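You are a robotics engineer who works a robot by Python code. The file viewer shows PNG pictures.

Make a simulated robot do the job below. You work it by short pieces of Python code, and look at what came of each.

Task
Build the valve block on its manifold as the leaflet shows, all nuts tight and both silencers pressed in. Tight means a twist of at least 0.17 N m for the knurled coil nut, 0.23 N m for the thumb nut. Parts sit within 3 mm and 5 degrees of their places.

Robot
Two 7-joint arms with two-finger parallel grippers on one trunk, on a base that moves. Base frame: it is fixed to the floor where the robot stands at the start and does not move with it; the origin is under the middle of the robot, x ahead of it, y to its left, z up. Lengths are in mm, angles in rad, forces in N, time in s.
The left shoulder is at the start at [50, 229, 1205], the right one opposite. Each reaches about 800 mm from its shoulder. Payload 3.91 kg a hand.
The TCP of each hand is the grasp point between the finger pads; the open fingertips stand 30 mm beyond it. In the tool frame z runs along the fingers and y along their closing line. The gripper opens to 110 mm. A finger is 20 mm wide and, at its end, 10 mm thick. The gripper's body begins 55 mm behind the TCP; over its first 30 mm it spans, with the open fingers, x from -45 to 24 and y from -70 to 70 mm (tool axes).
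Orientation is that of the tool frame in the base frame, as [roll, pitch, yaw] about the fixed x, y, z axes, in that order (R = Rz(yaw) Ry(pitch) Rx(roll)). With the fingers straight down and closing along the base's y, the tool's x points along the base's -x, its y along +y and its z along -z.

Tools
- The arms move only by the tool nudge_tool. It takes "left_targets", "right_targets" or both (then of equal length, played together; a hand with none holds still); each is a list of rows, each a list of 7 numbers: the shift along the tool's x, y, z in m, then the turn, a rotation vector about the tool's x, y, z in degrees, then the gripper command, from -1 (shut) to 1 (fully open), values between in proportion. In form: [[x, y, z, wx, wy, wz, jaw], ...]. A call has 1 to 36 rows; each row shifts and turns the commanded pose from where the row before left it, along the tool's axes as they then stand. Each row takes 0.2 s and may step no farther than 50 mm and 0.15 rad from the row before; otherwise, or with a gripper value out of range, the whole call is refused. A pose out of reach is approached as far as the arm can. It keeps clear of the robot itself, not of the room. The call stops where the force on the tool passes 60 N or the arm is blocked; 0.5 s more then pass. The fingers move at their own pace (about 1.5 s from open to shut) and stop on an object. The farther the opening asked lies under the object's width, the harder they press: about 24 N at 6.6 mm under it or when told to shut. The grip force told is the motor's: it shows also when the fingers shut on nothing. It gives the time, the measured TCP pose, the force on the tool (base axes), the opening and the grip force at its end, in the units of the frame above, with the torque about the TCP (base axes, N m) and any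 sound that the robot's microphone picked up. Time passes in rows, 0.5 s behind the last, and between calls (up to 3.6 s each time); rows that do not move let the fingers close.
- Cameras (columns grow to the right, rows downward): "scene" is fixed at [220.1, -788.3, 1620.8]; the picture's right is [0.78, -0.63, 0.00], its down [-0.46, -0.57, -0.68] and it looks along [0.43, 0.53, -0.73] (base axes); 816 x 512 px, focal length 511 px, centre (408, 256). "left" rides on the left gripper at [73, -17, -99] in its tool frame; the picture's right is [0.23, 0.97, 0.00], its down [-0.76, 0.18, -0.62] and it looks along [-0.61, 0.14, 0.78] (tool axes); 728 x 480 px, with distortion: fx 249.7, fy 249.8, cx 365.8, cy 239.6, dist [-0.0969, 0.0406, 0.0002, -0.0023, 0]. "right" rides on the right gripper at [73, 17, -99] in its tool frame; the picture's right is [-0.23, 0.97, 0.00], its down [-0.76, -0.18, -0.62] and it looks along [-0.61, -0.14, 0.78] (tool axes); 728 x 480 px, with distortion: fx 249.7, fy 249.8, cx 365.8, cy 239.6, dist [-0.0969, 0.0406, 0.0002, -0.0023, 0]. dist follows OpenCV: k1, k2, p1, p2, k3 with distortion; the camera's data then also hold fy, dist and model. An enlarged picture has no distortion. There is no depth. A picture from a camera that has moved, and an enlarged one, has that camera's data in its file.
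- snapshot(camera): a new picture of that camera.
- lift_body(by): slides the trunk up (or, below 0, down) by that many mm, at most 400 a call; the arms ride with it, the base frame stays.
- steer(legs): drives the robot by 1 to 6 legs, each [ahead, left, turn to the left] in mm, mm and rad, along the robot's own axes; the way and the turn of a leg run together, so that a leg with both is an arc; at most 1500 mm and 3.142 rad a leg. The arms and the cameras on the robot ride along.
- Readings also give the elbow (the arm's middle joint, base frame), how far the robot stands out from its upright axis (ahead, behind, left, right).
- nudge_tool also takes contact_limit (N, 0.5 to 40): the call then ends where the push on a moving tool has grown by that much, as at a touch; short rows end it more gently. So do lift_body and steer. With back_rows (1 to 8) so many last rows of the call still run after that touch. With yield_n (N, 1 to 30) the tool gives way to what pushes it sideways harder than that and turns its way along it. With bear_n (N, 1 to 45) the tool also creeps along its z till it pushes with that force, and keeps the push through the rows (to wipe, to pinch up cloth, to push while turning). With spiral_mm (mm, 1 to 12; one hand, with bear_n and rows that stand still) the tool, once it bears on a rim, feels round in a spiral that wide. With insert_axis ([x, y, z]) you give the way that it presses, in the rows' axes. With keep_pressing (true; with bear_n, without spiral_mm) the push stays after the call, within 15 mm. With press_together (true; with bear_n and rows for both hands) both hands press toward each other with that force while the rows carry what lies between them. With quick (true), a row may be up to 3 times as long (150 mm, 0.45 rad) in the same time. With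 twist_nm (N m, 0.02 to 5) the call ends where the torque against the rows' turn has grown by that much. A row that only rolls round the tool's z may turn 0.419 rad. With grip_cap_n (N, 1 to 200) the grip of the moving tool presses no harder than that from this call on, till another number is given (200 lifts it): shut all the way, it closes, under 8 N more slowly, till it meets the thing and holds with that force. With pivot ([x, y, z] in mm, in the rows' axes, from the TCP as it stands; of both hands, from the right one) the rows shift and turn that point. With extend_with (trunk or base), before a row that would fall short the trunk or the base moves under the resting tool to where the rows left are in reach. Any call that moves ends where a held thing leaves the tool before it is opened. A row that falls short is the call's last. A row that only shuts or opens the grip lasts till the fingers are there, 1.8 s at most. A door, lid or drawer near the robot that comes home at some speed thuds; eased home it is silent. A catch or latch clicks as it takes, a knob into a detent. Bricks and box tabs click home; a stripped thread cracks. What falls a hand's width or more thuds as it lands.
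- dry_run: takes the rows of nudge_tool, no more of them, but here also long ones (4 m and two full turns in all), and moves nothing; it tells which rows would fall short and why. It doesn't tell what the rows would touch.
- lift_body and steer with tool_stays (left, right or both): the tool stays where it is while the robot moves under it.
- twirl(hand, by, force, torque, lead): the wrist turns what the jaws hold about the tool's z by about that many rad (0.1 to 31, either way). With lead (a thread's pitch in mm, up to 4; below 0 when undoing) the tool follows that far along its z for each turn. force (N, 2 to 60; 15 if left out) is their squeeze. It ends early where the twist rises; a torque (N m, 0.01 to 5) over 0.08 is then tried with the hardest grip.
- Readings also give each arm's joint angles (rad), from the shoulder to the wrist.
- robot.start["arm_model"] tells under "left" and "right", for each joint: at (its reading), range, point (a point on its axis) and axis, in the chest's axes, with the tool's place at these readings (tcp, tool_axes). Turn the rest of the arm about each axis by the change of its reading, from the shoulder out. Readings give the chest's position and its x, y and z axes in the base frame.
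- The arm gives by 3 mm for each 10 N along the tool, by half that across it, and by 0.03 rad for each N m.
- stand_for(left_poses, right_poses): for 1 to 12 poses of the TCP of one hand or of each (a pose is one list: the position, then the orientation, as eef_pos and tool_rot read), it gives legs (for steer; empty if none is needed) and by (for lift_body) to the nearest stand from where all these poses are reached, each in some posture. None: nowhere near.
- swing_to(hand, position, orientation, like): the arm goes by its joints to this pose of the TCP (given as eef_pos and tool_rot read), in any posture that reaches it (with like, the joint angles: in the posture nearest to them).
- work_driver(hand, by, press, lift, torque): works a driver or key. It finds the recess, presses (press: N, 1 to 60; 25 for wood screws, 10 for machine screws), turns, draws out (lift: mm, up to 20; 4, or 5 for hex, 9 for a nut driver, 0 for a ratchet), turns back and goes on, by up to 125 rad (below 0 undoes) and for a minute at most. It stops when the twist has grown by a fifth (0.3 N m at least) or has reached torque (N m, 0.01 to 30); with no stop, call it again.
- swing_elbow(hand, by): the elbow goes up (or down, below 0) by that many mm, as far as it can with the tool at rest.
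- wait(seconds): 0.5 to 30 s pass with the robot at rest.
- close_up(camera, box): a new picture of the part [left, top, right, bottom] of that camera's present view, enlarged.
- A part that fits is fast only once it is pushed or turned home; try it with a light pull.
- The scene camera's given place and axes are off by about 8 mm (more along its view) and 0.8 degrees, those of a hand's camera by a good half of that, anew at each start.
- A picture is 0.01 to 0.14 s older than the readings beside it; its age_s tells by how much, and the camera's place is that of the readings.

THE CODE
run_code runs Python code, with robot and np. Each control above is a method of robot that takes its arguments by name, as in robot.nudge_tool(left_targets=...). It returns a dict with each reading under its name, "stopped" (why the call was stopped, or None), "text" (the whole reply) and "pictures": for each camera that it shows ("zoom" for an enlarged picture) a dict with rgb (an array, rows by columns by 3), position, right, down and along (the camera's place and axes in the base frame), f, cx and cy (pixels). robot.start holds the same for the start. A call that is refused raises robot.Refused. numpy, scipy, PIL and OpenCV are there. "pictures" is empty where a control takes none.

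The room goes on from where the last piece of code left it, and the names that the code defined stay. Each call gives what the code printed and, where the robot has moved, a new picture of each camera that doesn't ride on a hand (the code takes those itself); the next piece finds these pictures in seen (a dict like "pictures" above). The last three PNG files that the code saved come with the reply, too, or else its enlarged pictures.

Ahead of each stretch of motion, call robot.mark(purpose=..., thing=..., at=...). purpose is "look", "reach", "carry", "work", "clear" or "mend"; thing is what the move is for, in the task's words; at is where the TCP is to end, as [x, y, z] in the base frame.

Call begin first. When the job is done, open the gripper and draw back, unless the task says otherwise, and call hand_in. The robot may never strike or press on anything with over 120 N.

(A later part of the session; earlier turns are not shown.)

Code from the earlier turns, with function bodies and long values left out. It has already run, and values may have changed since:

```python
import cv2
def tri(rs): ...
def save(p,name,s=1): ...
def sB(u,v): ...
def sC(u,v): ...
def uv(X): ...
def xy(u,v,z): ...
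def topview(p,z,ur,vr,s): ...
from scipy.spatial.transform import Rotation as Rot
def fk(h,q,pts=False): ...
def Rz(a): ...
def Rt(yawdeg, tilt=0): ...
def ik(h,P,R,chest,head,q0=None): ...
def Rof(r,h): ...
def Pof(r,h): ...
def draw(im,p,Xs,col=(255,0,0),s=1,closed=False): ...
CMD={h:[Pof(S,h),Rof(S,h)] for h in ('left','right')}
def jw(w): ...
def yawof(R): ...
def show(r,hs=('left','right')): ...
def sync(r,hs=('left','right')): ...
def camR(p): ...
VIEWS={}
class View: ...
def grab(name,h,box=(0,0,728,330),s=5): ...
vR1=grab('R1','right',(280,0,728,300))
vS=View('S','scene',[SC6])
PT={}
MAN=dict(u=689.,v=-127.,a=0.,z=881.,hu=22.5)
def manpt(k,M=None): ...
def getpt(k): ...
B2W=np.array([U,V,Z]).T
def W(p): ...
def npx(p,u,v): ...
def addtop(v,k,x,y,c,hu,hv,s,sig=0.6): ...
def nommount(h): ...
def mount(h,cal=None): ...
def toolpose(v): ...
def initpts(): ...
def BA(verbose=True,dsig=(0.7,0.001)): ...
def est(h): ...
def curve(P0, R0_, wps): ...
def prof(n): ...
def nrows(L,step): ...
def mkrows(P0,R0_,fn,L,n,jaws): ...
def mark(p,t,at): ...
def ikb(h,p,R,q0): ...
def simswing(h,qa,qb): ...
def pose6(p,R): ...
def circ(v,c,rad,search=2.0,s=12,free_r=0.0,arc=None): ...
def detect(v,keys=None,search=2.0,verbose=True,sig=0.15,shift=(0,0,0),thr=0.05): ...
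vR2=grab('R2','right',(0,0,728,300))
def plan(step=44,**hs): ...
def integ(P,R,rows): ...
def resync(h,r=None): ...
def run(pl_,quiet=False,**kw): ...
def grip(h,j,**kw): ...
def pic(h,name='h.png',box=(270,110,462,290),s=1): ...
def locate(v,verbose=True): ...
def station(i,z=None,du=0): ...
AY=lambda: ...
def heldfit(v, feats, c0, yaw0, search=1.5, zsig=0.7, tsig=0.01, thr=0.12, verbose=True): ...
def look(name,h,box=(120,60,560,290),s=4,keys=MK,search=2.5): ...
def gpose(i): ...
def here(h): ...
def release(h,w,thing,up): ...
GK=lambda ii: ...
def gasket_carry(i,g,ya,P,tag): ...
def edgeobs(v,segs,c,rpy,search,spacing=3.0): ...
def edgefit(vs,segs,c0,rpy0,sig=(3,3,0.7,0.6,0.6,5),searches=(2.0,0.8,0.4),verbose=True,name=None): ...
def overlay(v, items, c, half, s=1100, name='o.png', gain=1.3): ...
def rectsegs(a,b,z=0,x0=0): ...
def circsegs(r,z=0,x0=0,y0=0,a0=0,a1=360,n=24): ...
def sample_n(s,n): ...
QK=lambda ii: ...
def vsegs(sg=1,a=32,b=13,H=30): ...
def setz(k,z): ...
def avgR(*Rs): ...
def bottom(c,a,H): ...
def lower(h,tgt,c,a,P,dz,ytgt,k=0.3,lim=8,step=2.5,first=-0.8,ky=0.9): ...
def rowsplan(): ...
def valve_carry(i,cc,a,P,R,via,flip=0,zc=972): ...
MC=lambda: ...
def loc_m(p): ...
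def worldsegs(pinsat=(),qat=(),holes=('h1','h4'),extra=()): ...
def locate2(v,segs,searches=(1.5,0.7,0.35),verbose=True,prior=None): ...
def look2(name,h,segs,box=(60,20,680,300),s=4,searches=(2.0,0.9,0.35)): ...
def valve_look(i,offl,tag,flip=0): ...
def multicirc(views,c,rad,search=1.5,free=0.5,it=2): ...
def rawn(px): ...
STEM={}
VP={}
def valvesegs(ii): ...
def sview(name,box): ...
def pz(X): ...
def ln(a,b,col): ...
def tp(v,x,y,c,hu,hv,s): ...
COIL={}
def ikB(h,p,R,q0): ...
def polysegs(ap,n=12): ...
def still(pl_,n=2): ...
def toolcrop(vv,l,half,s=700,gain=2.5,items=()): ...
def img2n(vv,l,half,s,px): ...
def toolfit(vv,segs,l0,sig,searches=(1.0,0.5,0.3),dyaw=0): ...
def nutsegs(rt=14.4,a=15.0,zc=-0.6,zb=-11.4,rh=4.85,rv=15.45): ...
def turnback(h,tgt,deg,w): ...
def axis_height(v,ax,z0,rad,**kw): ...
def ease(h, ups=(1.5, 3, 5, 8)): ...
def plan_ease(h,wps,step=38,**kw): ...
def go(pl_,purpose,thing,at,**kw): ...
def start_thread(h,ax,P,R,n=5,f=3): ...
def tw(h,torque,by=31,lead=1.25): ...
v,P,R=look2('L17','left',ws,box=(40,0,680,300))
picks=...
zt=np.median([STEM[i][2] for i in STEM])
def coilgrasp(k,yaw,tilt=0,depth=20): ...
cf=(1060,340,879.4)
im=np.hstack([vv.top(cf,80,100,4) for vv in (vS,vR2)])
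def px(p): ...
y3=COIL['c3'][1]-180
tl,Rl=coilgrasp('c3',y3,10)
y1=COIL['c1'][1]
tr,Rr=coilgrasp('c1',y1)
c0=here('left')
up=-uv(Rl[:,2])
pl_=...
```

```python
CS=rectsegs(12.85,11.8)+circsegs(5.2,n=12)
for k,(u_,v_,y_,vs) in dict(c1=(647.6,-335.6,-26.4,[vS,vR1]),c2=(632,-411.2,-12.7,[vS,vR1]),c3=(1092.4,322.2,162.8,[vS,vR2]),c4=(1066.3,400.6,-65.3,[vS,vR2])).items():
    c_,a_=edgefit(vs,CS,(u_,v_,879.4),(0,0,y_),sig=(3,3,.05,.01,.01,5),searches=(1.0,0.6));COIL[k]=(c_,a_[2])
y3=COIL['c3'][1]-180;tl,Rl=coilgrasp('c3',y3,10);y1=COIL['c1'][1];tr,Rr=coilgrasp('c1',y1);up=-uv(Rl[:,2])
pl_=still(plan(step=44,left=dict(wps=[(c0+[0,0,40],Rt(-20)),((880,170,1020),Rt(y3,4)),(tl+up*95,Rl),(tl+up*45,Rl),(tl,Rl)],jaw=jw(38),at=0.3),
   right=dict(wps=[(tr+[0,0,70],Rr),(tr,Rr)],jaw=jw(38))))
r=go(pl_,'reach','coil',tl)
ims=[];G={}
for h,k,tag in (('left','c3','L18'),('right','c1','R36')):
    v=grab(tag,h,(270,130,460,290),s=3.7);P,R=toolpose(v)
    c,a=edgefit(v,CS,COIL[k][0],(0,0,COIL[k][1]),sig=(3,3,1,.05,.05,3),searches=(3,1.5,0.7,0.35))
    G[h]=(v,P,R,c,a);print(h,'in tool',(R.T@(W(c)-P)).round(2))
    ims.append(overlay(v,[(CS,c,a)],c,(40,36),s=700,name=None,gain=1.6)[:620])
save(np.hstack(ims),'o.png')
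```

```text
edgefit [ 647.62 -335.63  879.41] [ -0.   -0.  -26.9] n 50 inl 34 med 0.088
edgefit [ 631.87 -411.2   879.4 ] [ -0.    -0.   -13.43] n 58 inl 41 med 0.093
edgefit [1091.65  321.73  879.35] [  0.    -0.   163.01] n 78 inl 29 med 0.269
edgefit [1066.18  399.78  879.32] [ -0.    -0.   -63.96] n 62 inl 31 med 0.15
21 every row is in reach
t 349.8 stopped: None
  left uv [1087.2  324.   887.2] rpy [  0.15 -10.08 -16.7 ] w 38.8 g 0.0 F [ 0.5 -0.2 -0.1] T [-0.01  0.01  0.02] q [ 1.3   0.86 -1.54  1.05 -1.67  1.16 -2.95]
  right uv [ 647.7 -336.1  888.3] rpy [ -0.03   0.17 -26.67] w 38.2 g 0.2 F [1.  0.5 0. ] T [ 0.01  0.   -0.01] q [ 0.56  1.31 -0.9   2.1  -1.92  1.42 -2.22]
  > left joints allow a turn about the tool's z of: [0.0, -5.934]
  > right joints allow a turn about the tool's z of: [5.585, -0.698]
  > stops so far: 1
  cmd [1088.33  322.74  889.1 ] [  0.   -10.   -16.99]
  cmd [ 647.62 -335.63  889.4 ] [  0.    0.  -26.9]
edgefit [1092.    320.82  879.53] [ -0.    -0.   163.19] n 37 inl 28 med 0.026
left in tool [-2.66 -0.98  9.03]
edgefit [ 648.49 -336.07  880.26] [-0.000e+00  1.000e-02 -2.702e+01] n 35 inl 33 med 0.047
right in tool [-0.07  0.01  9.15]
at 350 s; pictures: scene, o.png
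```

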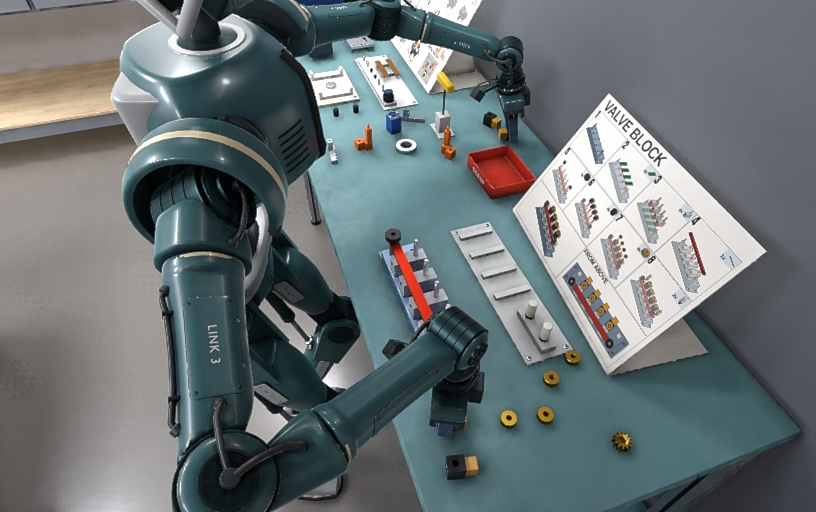

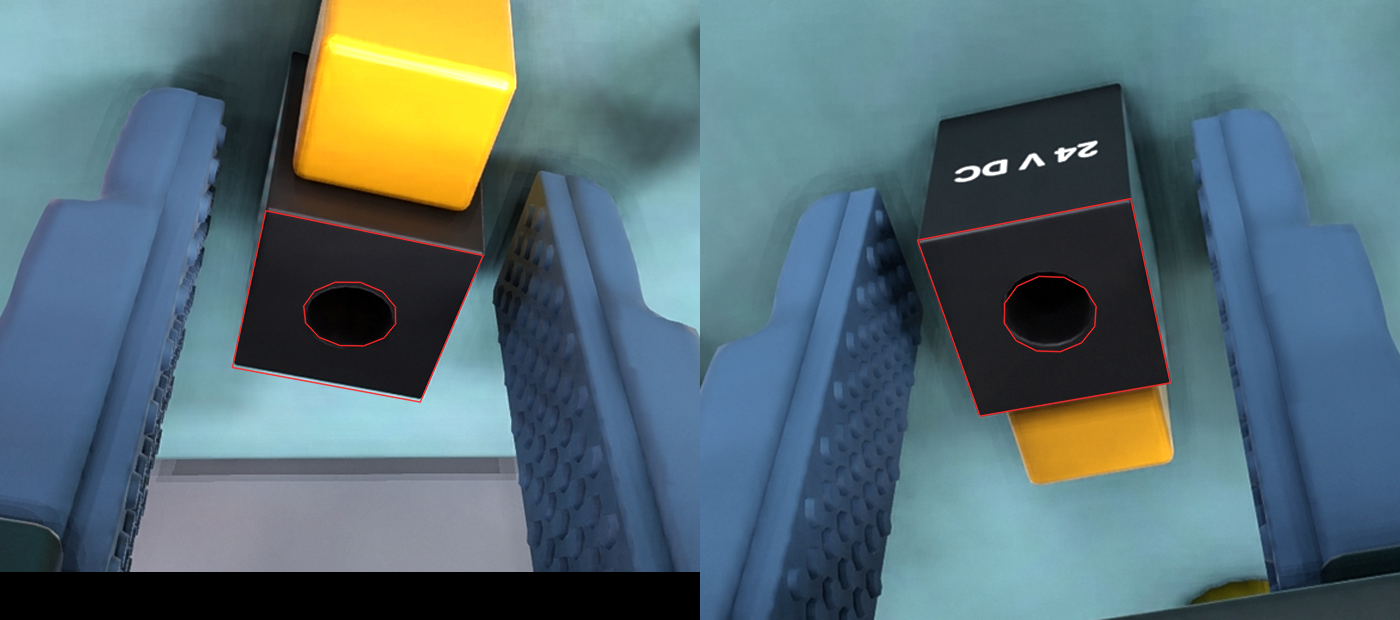

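```python
def coilsegs(back=True):
    s=rectsegs(12.9,11.9,0,1.0)+circsegs(5.2,n=16)
    if back: s+=[((-12,-11.9,-30),(-12,11.9,-30))]
    return s
mark('reach','coil',tl)
r=run({'left_targets':[[0,0,0,0,0,0,-1]],'right_targets':[[0,0,0,0,0,0,-1]]},grip_cap_n=200)
HOLD={}
ims=[]
for h,k,tag in (('left','c3','L19'),('right','c1','R37')):
    v=grab(tag,h,(280,140,450,280),s=4.2);P,R=toolpose(v)
    _,P0,R0_,c,a=G[h];l=R0_.T@(W(c)-P0);l[1]=0;c0_=uv(P+R@l)-Rz(np.radians(a[2]))@np.array([0.7,0,0])
    sg=coilsegs(h=='right')
    c,a=edgefit(v,sg,c0_,(0,0,a[2]),sig=(3,3,1.5,.05,.05,3),searches=(1.2,0.7,0.35))
    Rg=avgR(R,Rof(r,h),CMD[h][1])
    HOLD[h]=dict(l=R.T@(W(c)-P),Rrel=R.T@B2W@Rot.from_euler('xyz',np.radians(a)).as_matrix(),sg=sg);print(h,HOLD[h]['l'].round(2))
    CMD[h]=[(P+Pof(r,h)+CMD[h][0])/3,Rg]
    ims.append(overlay(v,[(sg,c,a)],c,(30,30),s=700,name=None,gain=1.8)[:690])
save(np.hstack(ims),'o.png')
```

```text
t 350.6 stopped: None
  left uv [1087.4  323.8  887.3] rpy [  0.15 -10.08 -16.7 ] w 23.0 g 23.8 F [-0.  -0.5  0.7] T [ 0.   -0.01  0.  ] q [ 1.3   0.86 -1.54  1.05 -1.67  1.16 -2.95]
  right uv [ 647.6 -336.2  888.3] rpy [ -0.03   0.23 -27.07] w 23.0 g 23.8 F [ 0.2 -0.2 -0.3] T [0.01 0.   0.  ] q [ 0.56  1.31 -0.9   2.1  -1.92  1.42 -2.22]
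  > left joints allow a turn about the tool's z of: [0.0, -5.934]
  > right joints allow a turn about the tool's z of: [5.585, -0.698]
  > stops so far: 1
  cmd [1088.33  322.74  889.1 ] [  0.   -10.   -16.99]
  cmd [ 647.62 -335.63  889.4 ] [  0.    0.  -26.9]
edgefit [1095.64  321.53  876.97] [-0.0000e+00  1.0000e-02  1.6308e+02] n 44 inl 35 med 0.058
left [-5.31  0.83 12.26]
edgefit [ 649.56 -336.21  877.03] [  0.     0.03 -27.1 ] n 47 inl 35 med 0.054
right [-0.51 -0.51 11.1 ]
at 351 s; pictures: scene, o.png
```

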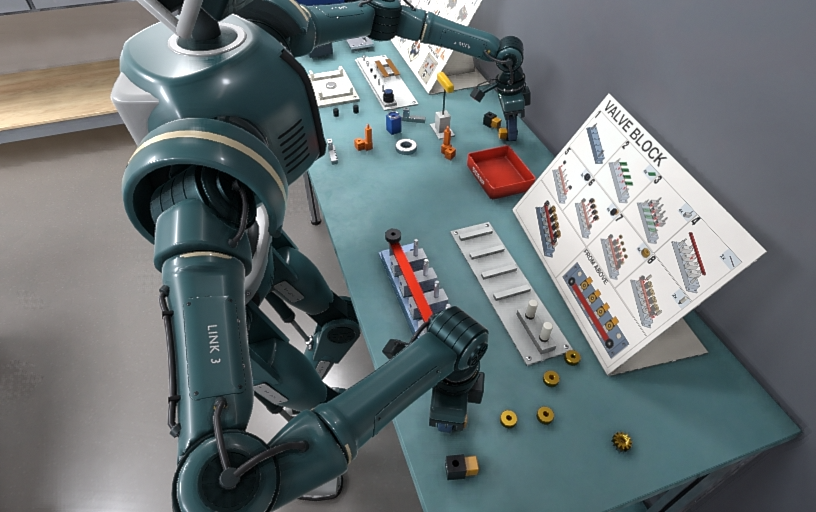

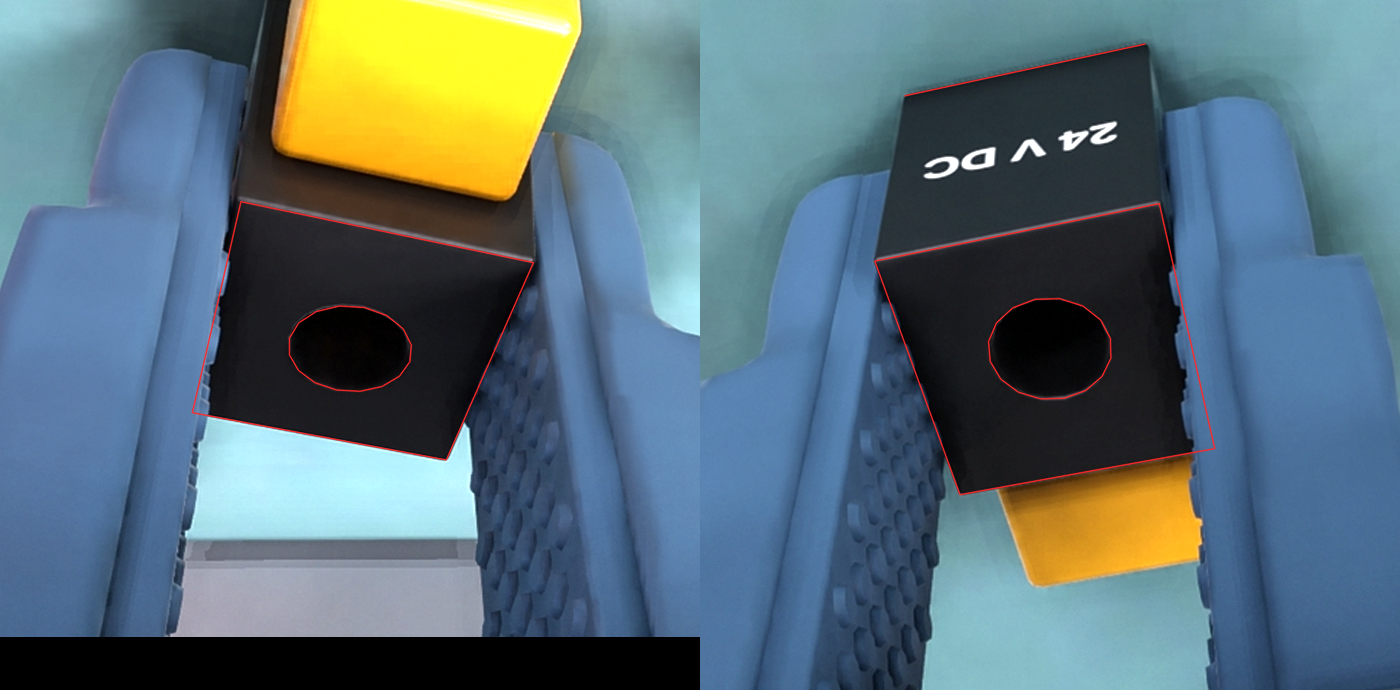

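```python
def coilsegs(back=True,a=12.65,b=11.7,rh=5.12,H=29.6):
    s=rectsegs(a,b,0,1.0)+circsegs(rh,n=16)
    if back: s+=[((1-a-0.1,-b,-H),(1-a-0.1,b,-H))]
    return s
for h,tag,tag0 in (('left','L19','L18'),('right','R37','R36')):
    v=VIEWS[tag];P,R=toolpose(v);zs=[P[2],toolpose(VIEWS[tag0])[0][2],Pof(r,h)[2],tl[2] if h=='left' else tr[2]];print(np.round(zs,1))
    ztop=879.4+P[2]-np.mean(zs)
    c=uv(P+R@HOLD[h]['l']);o=uv(v.pose()[0]);c=o+(c-o)*(ztop-o[2])/(c[2]-o[2]);a=(0,0,COIL['c3' if h=='left' else 'c1'][1])
    sg=coilsegs(h=='right')
    c1,a1=edgefit(v,sg,c,a,sig=(3,3,3,.05,.05,3),searches=(0.5,0.3));print(' free',(R.T@(W(c1)-P)).round(2))
    c,a=edgefit(v,sg,c,a,sig=(3,3,.1,.05,.05,3),searches=(0.5,0.3))
    HOLD[h]=dict(l=R.T@(W(c)-P),Rrel=R.T@B2W@Rot.from_euler('xyz',np.radians(a)).as_matrix(),sg=sg,yaw=a[2]);print(h,HOLD[h]['l'].round(2))
def placepose(h,top,dyaw):
    Rp=Rz(np.radians(dyaw))@CMD[h][1];return np.array(top)-uv(Rp@HOLD[h]['l']),Rp
zh=950.5+3.5+30
dl=AY()+360-HOLD['left']['yaw'];dr_=AY()-HOLD['right']['yaw']
tl,Rlp=placepose('left',[STEM[1][0],STEM[1][1],zh],dl);tr,Rrp=placepose('right',[STEM[4][0],STEM[4][1],zh],dr_)
cl=here('left');cr=here('right');Rl=CMD['left'][1];Rr=CMD['right'][1]
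def rz(d,R_): return Rz(np.radians(d))@R_
def plan_ease2(step=42,**hs):
    old=dict(CMD);pre={}
    for h in hs: pre[h],CMD[h]=ease(h)
    try: p=plan(step=step,**hs)
    finally: CMD.update(old)
    for h in hs: p[h+'_targets']=pre[h]+p[h+'_targets']
    return p
pl_=still(plan_ease2(step=46,left=dict(wps=[(cl+[-10,-3,70],Rl),((975,215,1010),rz(35,Rl)),((830,90,1025),rz(115,Rl)),(tl+[6,10,22],rz(dl-4,Rl)),(tl,Rlp)]),
    right=dict(wps=[(cr+[0,0,70],Rr),((670,-290,1015),rz(dr_/2,Rr)),(tr+[0,-8,20],Rrp),(tr,Rrp)])))
print(tl,tr,len(pl_['left_targets']),robot.dry_run(**pl_)['text'])
```

```text
[888.1 888.  887.3 889.1]
edgefit [1093.93  321.72  878.62] [-0.0000e+00  1.0000e-02  1.6312e+02] n 45 inl 35 med 0.052
 free [-3.94  0.51 10.33]
edgefit [1093.21  321.71  879.33] [-0.0000e+00 -2.0000e-02  1.6311e+02] n 36 inl 30 med 0.052
left [-3.38  0.3   9.51]
[888.1 889.4 888.3 889.4]
edgefit [ 648.57 -335.33  878.92] [ 0.000e+00  2.000e-02 -2.708e+01] n 47 inl 35 med 0.042
 free [ 0.78 -0.17  9.21]
edgefit [ 648.64 -335.4   878.75] [ 0.000e+00  2.000e-02 -2.708e+01] n 47 inl 37 med 0.051
right [ 0.68 -0.21  9.38]
[707.12309884 -42.19101293 992.77779054] [ 702.95618794 -197.59498905  993.37778608] 35 every row is in reach
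at 351 s; pictures: scene
```

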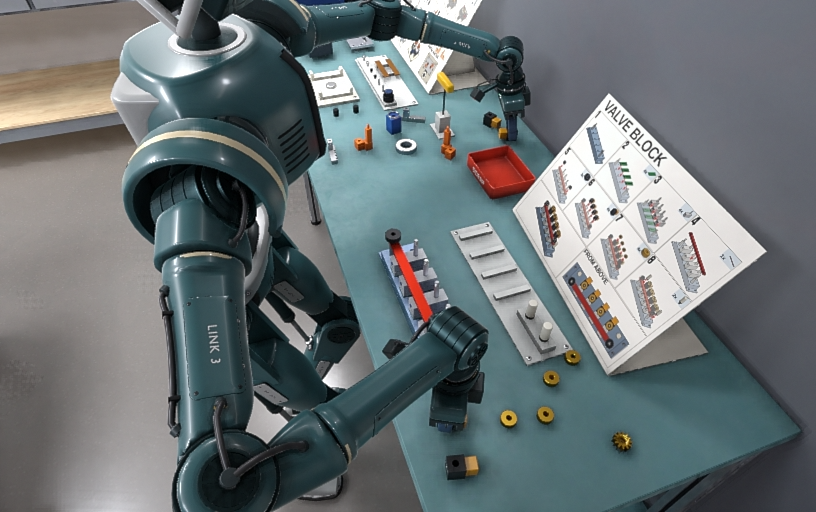

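```python
r=go(pl_,'carry','coil',tl-[0,0,42])
def stemsegs(ii):
    out=[]
    for i in ii:
        l=loc_m(STEM[i]);out+=circsegs(2.96,l[2],l[0],l[1],n=10)
    return out
def heldpose(h,P,R):
    H=HOLD[h];return uv(P+R@H['l']),Rot.from_matrix(B2W.T@R@H['Rrel']).as_euler('xyz',degrees=True)
def coil_look(h,i,tag,free,show_=True):
    ws=worldsegs(extra=valvesegs([j for j in free if j!=i])+stemsegs([j for j in free if j!=i]))
    v,P,R=look2(tag,h,ws,box=(40,10,700,300))
    c0_,a0=heldpose(h,P,R)
    c,a=edgefit(v,HOLD[h]['sg'],c0_,a0,sig=(3,3,.15,.05,.05,3),searches=(1.2,0.6,0.3))
    print(h,'moved in hand',(c-c0_).round(2),'corr',(STEM[i]-bottom(c,a,30)).round(2),'yaw',round(a[2],2),'top-valve',(c[2]-MAN['z']-32).round(2))
    im=overlay(v,[(HOLD[h]['sg'],c,a),(ws,MC(),(0,0,AY()))],c+[0,0,-25],(75,55),s=800,name=None,gain=1.3)
    return (v,P,R,c,a),im
GL,i1=coil_look('left',1,'L20',(1,2,3));GR,i2=coil_look('right',4,'R38',(2,3,4))
n_=min(len(i1),len(i2));save(np.hstack([i1[:n_],i2[:n_]]),'o.png')
```

```text
35 every row is in reach
t 358.1 stopped: None
  left uv [706.2 -40.7 993.4] rpy [ 9.0000e-02 -1.0200e+01 -1.7982e+02] w 23.0 g 23.8 F [0.4 0.1 0.1] T [0.02 0.02 0.03] q [ 1.52  0.2  -1.6   1.86 -1.47  1.48  1.94]
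  right uv [ 702.5 -197.5  992.6] rpy [-0.03  0.17  0.31] w 23.0 g 23.5 F [ 0.1  1.  -0.6] T [-0.    0.03  0.  ] q [ 1.14  0.91 -1.17  2.21 -1.75  1.77 -2.2 ]
  > left joints allow a turn about the tool's z of: [4.887, -1.047]
  > right joints allow a turn about the tool's z of: [5.236, -0.698]
  > stops so far: 1
  cmd [707.12 -42.19 992.78] [ 9.0000e-02 -1.0060e+01 -1.7976e+02]
  cmd [ 702.96 -197.59  993.38] [0.   0.14 0.27]
loc2 L20 n 310 inl 226 med 0.059 d [-0.32  0.23  2.18] [-0.7 -3.2 -0.8] tool [707.27 -41.05 994.99] [-1.1000e-01 -1.0060e+01 -1.7999e+02] -cmd [0.14 1.14 2.21]
edgefit [702.42 -41.44 986.18] [ 0.24 -0.04 -0.21] n 38 inl 27 med 0.1
left moved in hand [ 0.15 -0.11 -0.03] corr [-0.31 -1.21 -5.78] yaw -0.21 top-valve 74.66
loc2 R38 n 283 inl 234 med 0.032 d [-1.41 -0.38 -0.63] [ 3.6 -0.   1.3] tool [ 702.6  -198.24  993.47] [0.02 0.22 0.42] -cmd [-0.36 -0.65  0.1 ]
edgefit [ 701.89 -198.41  984.15] [-0.02  0.07  0.31] n 46 inl 42 med 0.045
right moved in hand [0.01 0.04 0.05] corr [ 0.4   0.62 -3.66] yaw 0.31 top-valve 72.64
at 358 s; pictures: scene, o.png
```

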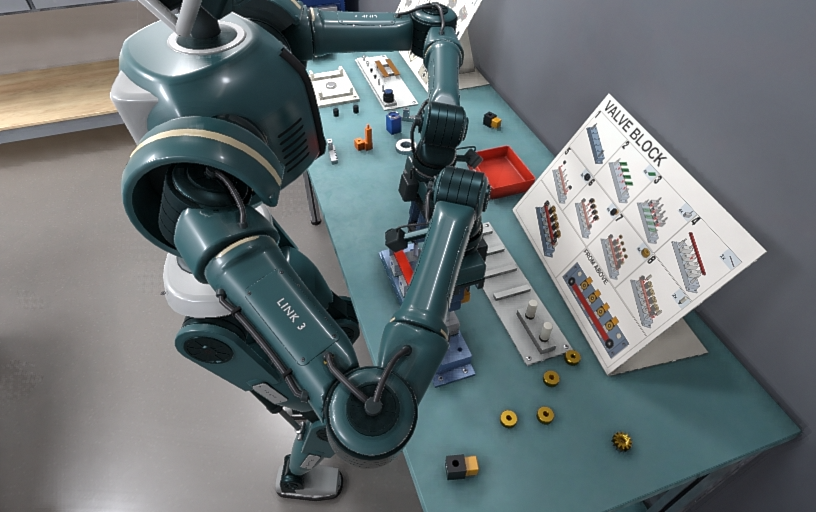

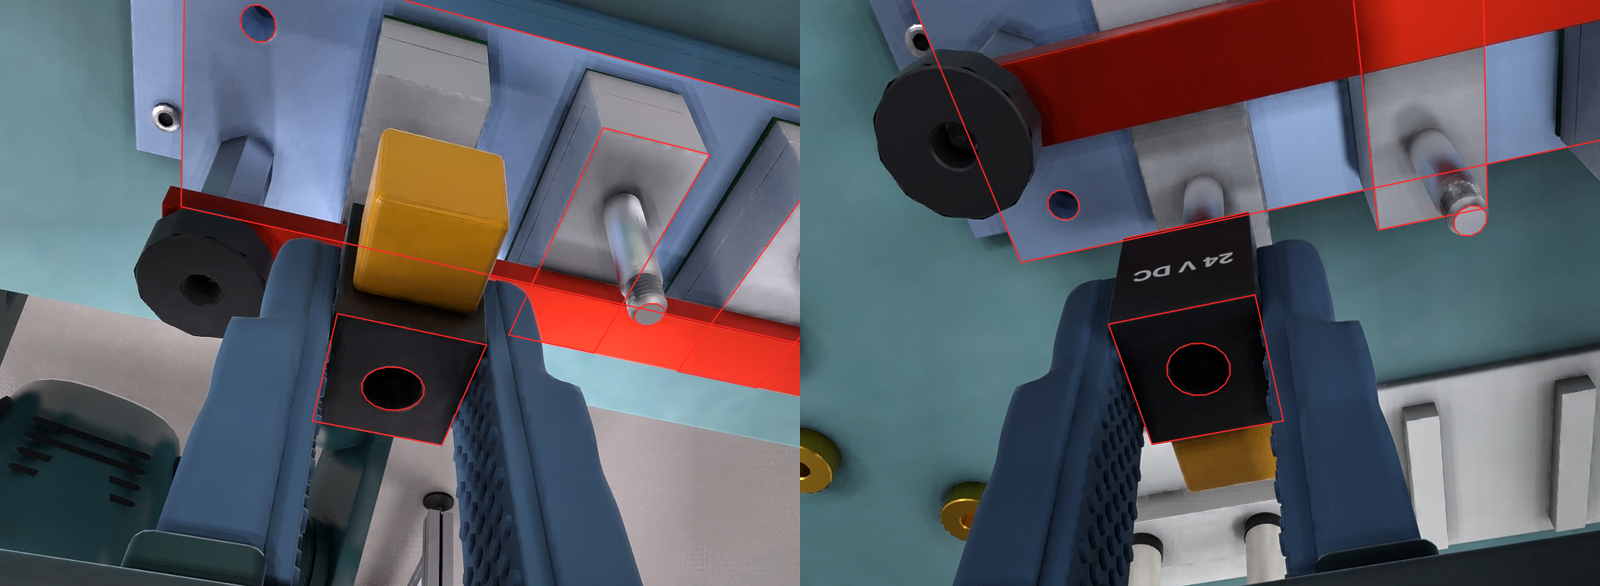

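```python
def lowwps(h,tgt,G_,H,dz,k=0.25,first=-1.5):
    v,P,R,c,a=G_;lag=uv(CMD[h][0]-P);d=tgt-bottom(c,a,H);d[:2]-=k*lag[:2];cm=here(h)
    Rn=rz(0.8*((AY()-a[2]+90)%180-90),CMD[h][1])
    return [(cm+[d[0],d[1],first],Rn),(cm+[d[0],d[1],dz],Rn)]
pl_=plan(step=4.5,left=dict(wps=lowwps('left',STEM[1],GL,30,MAN['z']+62-GL[3][2]-0.6)),right=dict(wps=lowwps('right',STEM[4],GR,30,MAN['z']+62-GR[3][2]-0.6)))
r=run(pl_,contact_limit=8)
GL,i1=coil_look('left',1,'L21',(1,2,3));GR,i2=coil_look('right',4,'R39',(2,3,4))
n_=min(len(i1),len(i2));save(np.hstack([i1[:n_],i2[:n_]]),'o.png')
```

```text
t 361.1 stopped: None
  left uv [706.9 -42.7 951. ] rpy [ 3.0000e-02 -1.0140e+01 -1.7948e+02] w 23.0 g 23.8 F [-0.   0.4  1.8] T [0.03 0.04 0.01] q [ 1.45  0.19 -1.68  1.83 -1.55  1.42  1.93]
  right uv [ 702.8 -197.3  951.1] rpy [-0.03  0.17  0.31] w 23.0 g 24.0 F [0.1 0.3 3.2] T [-0.    0.03  0.01] q [ 1.06  0.91 -1.23  2.18 -1.86  1.69 -2.23]
  > left joints allow a turn about the tool's z of: [4.887, -1.047]
  > right joints allow a turn about the tool's z of: [5.236, -0.698]
  > stops so far: 1
  cmd [706.85 -43.12 947.51] [ 9.0000e-02 -1.0060e+01 -1.7943e+02]
  cmd [ 703.26 -197.14  950.14] [0.   0.14 0.18]
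loc2 L21 n 260 inl 209 med 0.046 d [1.01 0.76 0.34] [ 1.5 -1.3 -0.3] tool [707.45 -41.91 951.21] [-1.300e-01 -1.011e+01 -1.795e+02] -cmd [0.6  1.21 3.69]
edgefit [702.68 -42.48 942.37] [ 0.27 -0.   -0.54] n 40 inl 32 med 0.069
left moved in hand [ 0.22 -0.25 -0.06] corr [-0.54 -0.18 38.03] yaw -0.54 top-valve 30.85
loc2 R39 n 239 inl 197 med 0.028 d [ 0.48 -1.28 -0.78] [2.3 0.4 1.1] tool [ 703.05 -197.25  951.3 ] [0.02 0.17 0.41] -cmd [-0.21 -0.12  1.15]
edgefit [ 702.33 -197.42  942.  ] [-0.02  0.01  0.35] n 46 inl 39 med 0.037
right moved in hand [-0.01  0.04  0.08] corr [-0.07 -0.37 38.5 ] yaw 0.35 top-valve 30.48
at 361 s; pictures: scene, o.png
```

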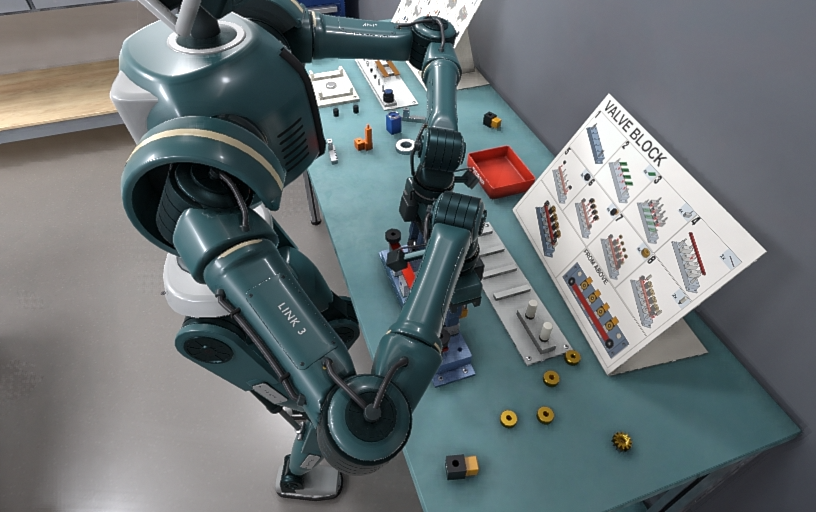

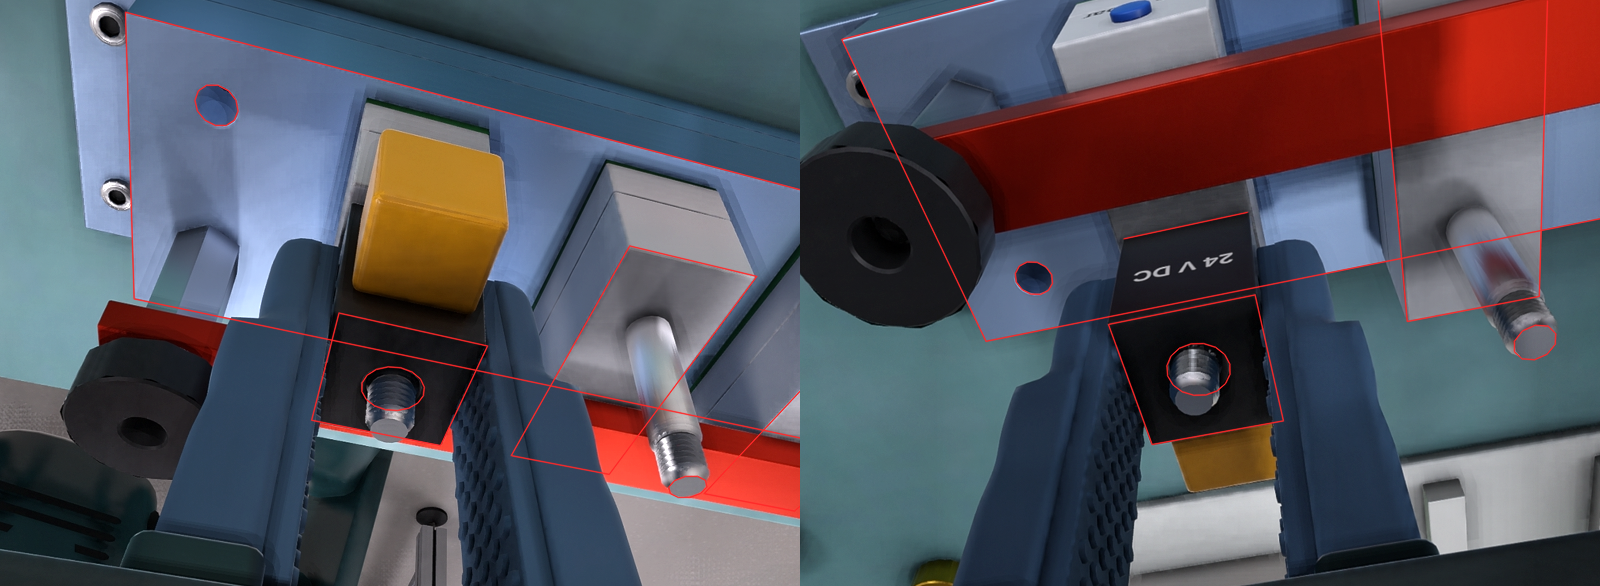

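```python
for h,G_ in (('left',GL),('right',GR)): CMD[h]=[(G_[1]+CMD[h][0])/2,avgR(G_[2],CMD[h][1])]
mark('clear','coil',here('left')+[0,0,50])
run({'left_targets':[[0,0,0,0,0,0,jw(32)]],'right_targets':[[0,0,0,0,0,0,jw(32)]]},quiet=True)
COIL['c4']=(np.array([1066.3,400.3,879.4]),-64.3)
y4=COIL['c4'][1]+180;tl,Rl=coilgrasp('c4',y4);y2=COIL['c2'][1];tr,Rr=coilgrasp('c2',y2)
cl=here('left');cr=here('right')
pl_=still(plan(step=44,left=dict(wps=[(cl+[2,0,45],Rt(180,10)),((880,160,1020),Rt(148,4)),((1035,335,1005),Rt(y4+2)),(tl+[0,-2,70],Rl),(tl+[0,0,40],Rl),(tl,Rl)],jaw=jw(38),at=0.3),
   right=dict(wps=[(cr+[0,0,45],Rt(0)),((665,-320,1000),Rt(-8)),(tr+[0,3,65],Rr),(tr+[0,0,40],Rr),(tr,Rr)],jaw=jw(38),at=0.3)))
r=go(pl_,'reach','coil',tl)
ims=[];G={}
for h,k,tag in (('left','c4','L22'),('right','c2','R40')):
    v=grab(tag,h,(280,140,450,280),s=4.2);P,R=toolpose(v);sg=coilsegs(h=='right')
    c,a=edgefit(v,sg,COIL[k][0],(0,0,COIL[k][1]),sig=(3,3,.5,.05,.05,3),searches=(3,1.5,0.7,0.35))
    G[h]=(v,P,R,c,a);print(h,'in tool',(R.T@(W(c)-P)).round(2))
    ims.append(overlay(v,[(sg,c,a)],c,(36,30),s=600,name=None,gain=1.6)[:495])
save(np.hstack(ims),'o.png')
```

```text
22 every row is in reach
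t 366.3 stopped: None
  left uv [1066.5  400.8  886.6] rpy [  0.44   0.   115.49] w 38.1 g 0.1 F [-1.3 -0.2 -0.8] T [ 0.01 -0.02  0.02] q [ 1.33  0.91 -1.6   0.89 -1.55  1.31 -0.86]
  right uv [ 633.4 -411.9  889.7] rpy [  0.15  -0.06 -13.26] w 38.4 g 0.1 F [ 0.3 -1.1 -0.8] T [ 0.01 -0.02  0.01] q [ 0.82  1.48 -1.2   1.96 -1.78  1.25 -2.69]
  > left joints allow a turn about the tool's z of: [2.094, -3.84]
  > right joints allow a turn about the tool's z of: [5.585, -0.175]
  > stops so far: 1
  cmd [1066.3  400.3  889.4] [  0.    0.  115.7]
  cmd [ 631.87 -411.2   889.4 ] [  0.     0.   -13.43]
edgefit [1065.45  399.4   879.74] [ 0.000e+00  1.000e-02 -6.399e+01] n 43 inl 43 med 0.025
left in tool [1.05 0.74 7.08]
edgefit [ 631.76 -411.02  880.37] [-0.000e+00 -1.000e-02 -1.352e+01] n 48 inl 29 med 0.059
right in tool [ 0.18 -0.36  8.86]
at 366 s; pictures: scene, o.png
```

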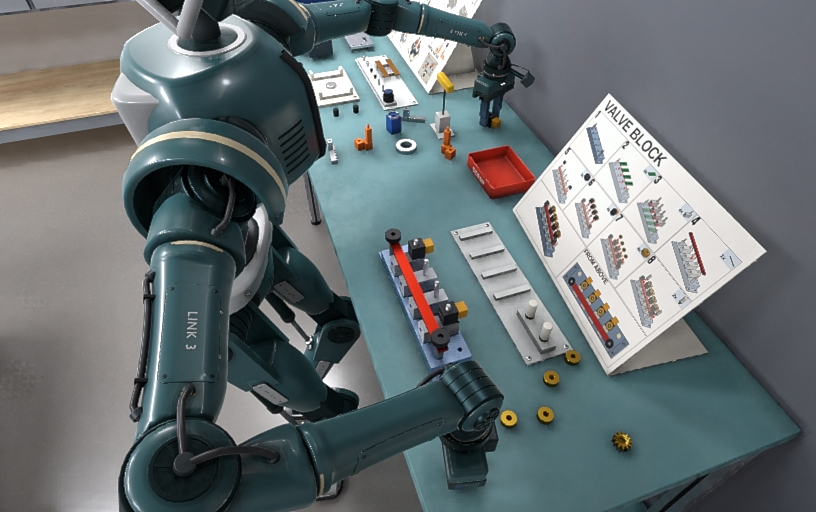

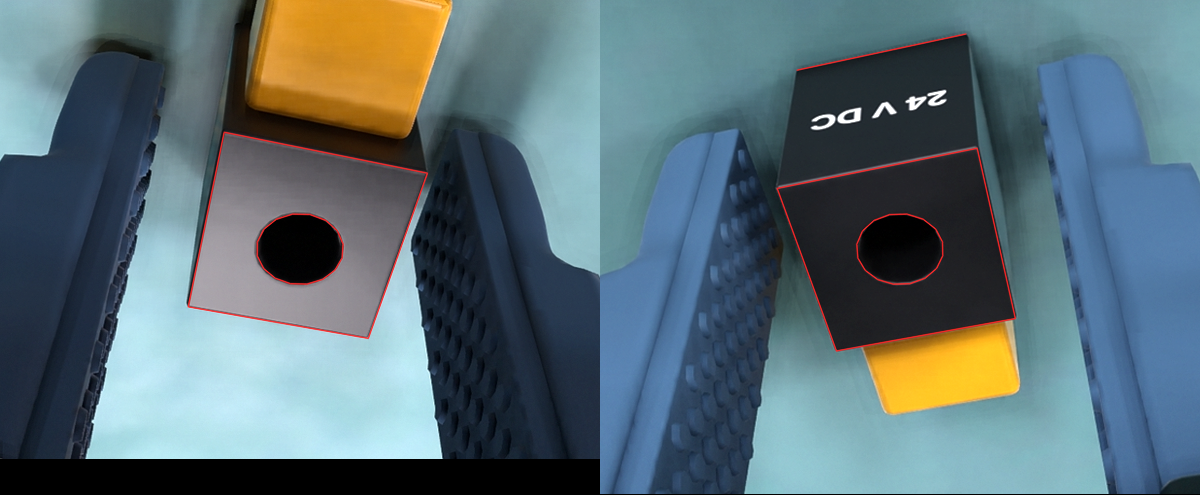

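```python
r=run({'left_targets':[[0,0,0,0,0,0,-1]],'right_targets':[[0,0,0,0,0,0,-1]]},grip_cap_n=200,quiet=True);print(r['left_width'],r['right_width'])
for h,tag in (('left','L23'),('right','R41')):
    v=grab(tag,h,(280,140,450,280),s=4.2);P,R=toolpose(v);sg=coilsegs(h=='right')
    _,P0,R0_,c,a=G[h];l=R0_.T@(W(c)-P0);l[1]=0.25 if h=='left' else -0.15
    zs=[P[2],P0[2],Pof(r,h)[2]];ztop=879.5+P[2]-np.mean(zs);c=uv(P+R@l);o=uv(v.pose()[0]);c=o+(c-o)*(ztop-o[2])/(c[2]-o[2])
    c,a=edgefit(v,sg,c,a,sig=(3,3,.2,.05,.05,3),searches=(0.8,0.5,0.3))
    HOLD[h]=dict(l=R.T@(W(c)-P),Rrel=R.T@B2W@Rot.from_euler('xyz',np.radians(a)).as_matrix(),sg=sg,yaw=a[2]);print(h,np.round(zs,1),HOLD[h]['l'].round(2))
    CMD[h]=[(P+P0+Pof(r,h))/3,avgR(R,Rof(r,h))]
dl=AY()-HOLD['left']['yaw'];dr_=AY()-HOLD['right']['yaw']
tl,Rlp=placepose('left',[STEM[2][0],STEM[2][1],zh],dl);tr,Rrp=placepose('right',[STEM[3][0],STEM[3][1],zh],dr_)
cl=here('left');cr=here('right');Rl=CMD['left'][1];Rr=CMD['right'][1]
pl_=still(plan_ease2(step=42,left=dict(wps=[(cl+[-2,-3,70],Rl),((1025,310,1010),rz(3,Rl)),((800,130,1020),rz(dl-15,Rl))]),
    right=dict(wps=[(cr+[0,0,70],Rr),((665,-300,1012),rz(dr_/2,Rr)),(tr+[0,-12,18],Rrp),(tr,Rrp)])))
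r=go(pl_,'carry','coil',tr-[0,0,42])
def coil_look(h,i,tag,free,ws=None):
    ws=worldsegs(extra=valvesegs([j for j in (1,2,3,4) if j!=i])+stemsegs([j for j in (1,2,3,4) if j!=i]))
    v,P,R=look2(tag,h,ws,box=(40,10,700,300))
    c0_,a0=heldpose(h,P,R)
    c,a=edgefit(v,HOLD[h]['sg'],c0_,a0,sig=(3,3,.15,.05,.05,3),searches=(1.2,0.6,0.3))
    print(h,'moved in hand',(c-c0_).round(2),'corr',(STEM[i]-bottom(c,a,30)).round(2),'yaw',round(a[2],2),'top-valve',(c[2]-MAN['z']-32).round(2))
    overlay(v,[(HOLD[h]['sg'],c,a),(ws,MC(),(0,0,AY()))],c+[0,0,-25],(75,55),s=800,gain=1.3)
    return (v,P,R,c,a)
GR=coil_look('right',3,'R42',None)
```

```text
23.3 23.2
edgefit [1065.84  399.59  879.58] [ 1.000e-02  3.000e-02 -6.454e+01] n 42 inl 39 med 0.054
left [886.8 886.8 886.6] [0.99 0.34 7.26]
edgefit [ 632.24 -410.98  879.55] [-1.000e-02  1.000e-02 -1.363e+01] n 44 inl 32 med 0.1
right [889.2 889.2 889.7] [-0.28 -0.19  9.69]
21 every row is in reach
t 371.4 stopped: None
  left uv [ 802.2  128.4 1019.9] rpy [  0.21   0.   165.57] w 23.3 g 24.2 F [-0.6  0.5  0.2] T [0.03 0.01 0.01] q [ 1.59  0.81 -1.57  2.17 -1.56  1.57  1.4 ]
  right uv [ 703.2 -146.3  992.8] rpy [ 0.21 -0.11  0.43] w 23.2 g 24.1 F [ 0.4 -0.5  0.2] T [-0.03  0.01  0.02] q [ 1.22  0.77 -1.27  2.23 -1.74  1.76 -2.02]
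  > left joints allow a turn about the tool's z of: [4.363, -1.571]
  > right joints allow a turn about the tool's z of: [5.061, -0.873]
  > stops so far: 1
  cmd [ 800.  130. 1020.] [2.7000e-01 1.0000e-02 1.6522e+02]
  cmd [ 702.4  -146.21  993.69] [ 0.22 -0.08  0.53]
loc2 R42 n 329 inl 254 med 0.038 d [ 0.87 -0.71 -0.41] [ 3.7 -1.6  1.8] tool [ 701.92 -146.08  992.54] [ 0.44 -0.07  0.46] -cmd [-0.49  0.13 -1.14]
edgefit [ 702.2  -146.23  983.01] [0.14 0.05 0.23] n 48 inl 42 med 0.072
right moved in hand [-0.02 -0.04  0.15] corr [ 0.53 -0.2  -2.52] yaw 0.23 top-valve 71.49
at 371 s; pictures: scene, o.png
```

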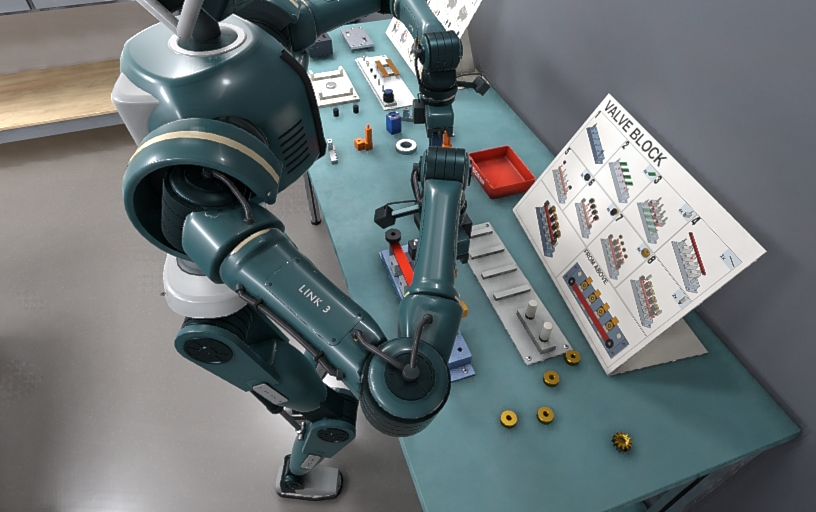

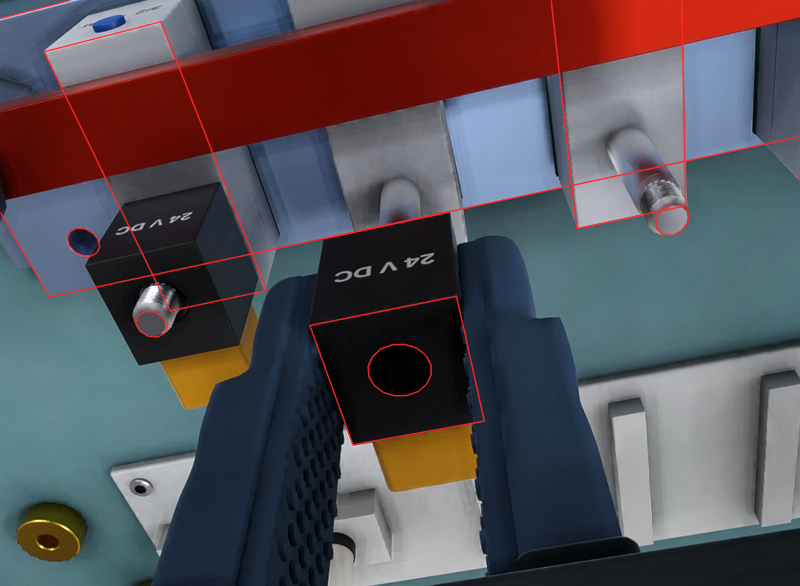

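```python
r=run(plan(step=4.5,right=dict(wps=lowwps('right',STEM[3],GR,30,MAN['z']+62-GR[3][2]-0.4))),contact_limit=8)
GR=coil_look('right',3,'R43',None)
for k in ('n1','n2','n3','n4'): print(k,PT[k].round(2))
save(np.hstack([np.clip(vv.top(PT['n4'],18,18,20)*1.3,0,255).astype(np.uint8) for vv in (vR1,vS)]),'n4.png')
```

```text
t 374.2 stopped: None
  right uv [ 702.5 -144.3  952.4] rpy [ 0.09 -0.11  0.43] w 23.2 g 23.7 F [-0.4  1.1  0.1] T [-0.01  0.03 -0.01] q [ 1.14  0.78 -1.33  2.21 -1.86  1.69 -2.05]
  > right joints allow a turn about the tool's z of: [5.061, -0.873]
  > stops so far: 1
  cmd [ 702.82 -146.38  951.79] [ 0.22 -0.08  0.51]
loc2 R43 n 292 inl 228 med 0.048 d [-0.92 -0.22 -0.38] [ 4.4 -1.   1.5] tool [ 702.66 -146.3   951.21] [ 0.44 -0.1   0.45] -cmd [-0.16  0.08 -0.59]
edgefit [ 702.93 -146.44  941.69] [0.14 0.02 0.1 ] n 46 inl 41 med 0.071
right moved in hand [-0.03 -0.03  0.17] corr [-2.20e-01  1.00e-02  3.88e+01] yaw 0.1 top-valve 30.18
n1 [ 892.91 -302.14  860.67]
n2 [ 838.58 -326.03  860.59]
n3 [ 797.66 -379.55  860.62]
n4 [ 740.52 -366.85  860.67]
at 374 s; pictures: scene, o.png, n4.png
```

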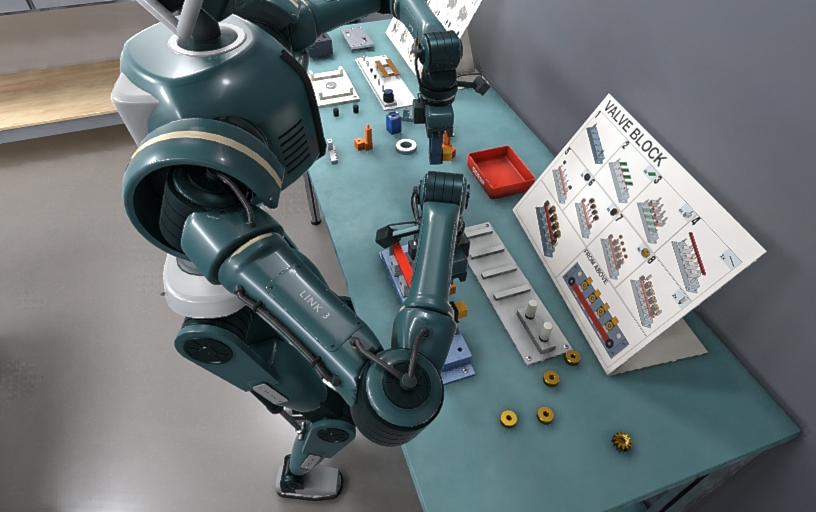

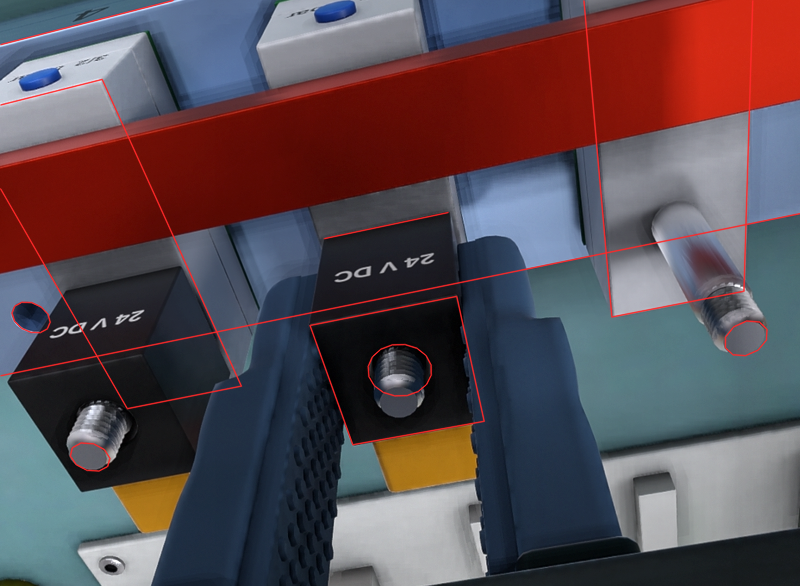

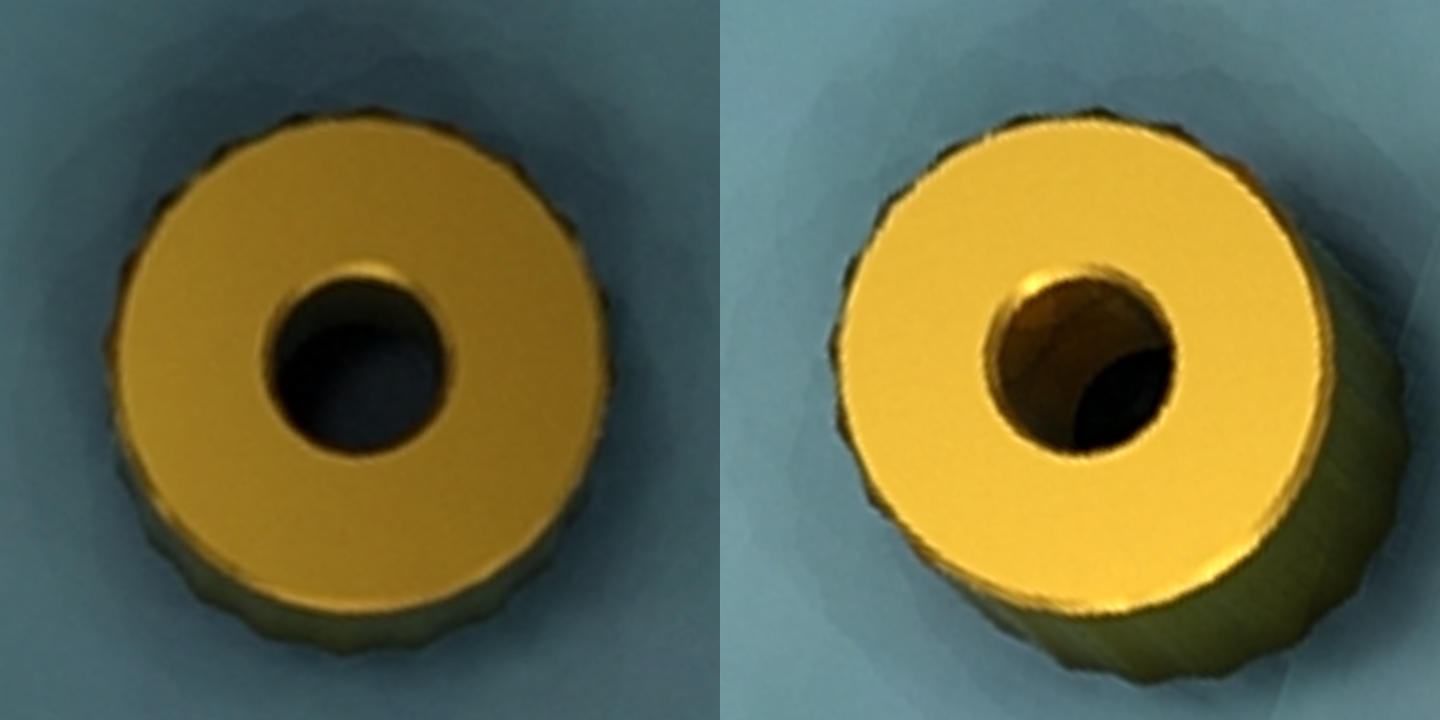

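```python
CMD['right']=[(GR[1]+CMD['right'][0])/2,avgR(GR[2],CMD['right'][1])]
release('right',32,'coil',50)
resync('left')
dl=AY()-heldpose('left',*CMD['left'])[1][2]
tl,Rlp=placepose('left',[STEM[2][0],STEM[2][1],zh],dl);cr=here('right');yn=-20
tr=PT['n4']+[0,0,21.7]
pl_=still(plan(step=36,left=dict(wps=[((755,30,1020),rz(dl/2,CMD['left'][1])),(tl+[4,14,18],Rlp),(tl,Rlp)]),
   right=dict(wps=[(cr+[0,0,48],Rt(0)),((725,-290,1000),Rt(-12)),(tr+[0,3,60],Rt(yn)),(tr+[0,0,30],Rt(yn)),(tr,Rt(yn))],jaw=jw(37),at=0.3)))
r=go(pl_,'carry','coil',tl-[0,0,42])
GL=coil_look('left',2,'L24',None)
```

```text
15 every row is in reach
t 377.9 stopped: None
  left uv [700.4 -91.8 990.1] rpy [  0.61   0.   179.95] w 23.3 g 23.6 F [-0.2 -0.3 -1.4] T [-0.02  0.    0.01] q [ 1.53  0.   -1.61  1.75 -1.62  1.53  2.04]
  right uv [ 740.5 -367.4  883.3] rpy [ -0.44   0.   -20.14] w 37.2 g 0.1 F [ 0.3 -0.2  0. ] T [0.01 0.04 0.  ] q [ 1.    1.1  -1.26  1.73 -1.86  1.42 -2.46]
  > left joints allow a turn about the tool's z of: [4.887, -0.873]
  > right joints allow a turn about the tool's z of: [5.76, -0.524]
  > stops so far: 1
  cmd [701.43 -93.68 991.26] [ 2.4000e-01  1.1000e-01 -1.7986e+02]
  cmd [ 740.52 -366.85  882.37] [  0.   0. -20.]
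loc2 L24 n 235 inl 180 med 0.045 d [2.59 1.12 0.94] [ 1.1  0.5 -1.1] tool [700.83 -92.23 991.79] [ 5.7000e-01 -6.0000e-02  1.7989e+02] -cmd [-0.6   1.44  0.53]
edgefit [702.03 -92.59 984.6 ] [-0.28  0.05 -0.21] n 41 inl 36 med 0.041
left moved in hand [0.22 0.06 0.07] corr [ 0.43 -1.31 -3.84] yaw -0.21 top-valve 73.09
at 378 s; pictures: scene, o.png
```

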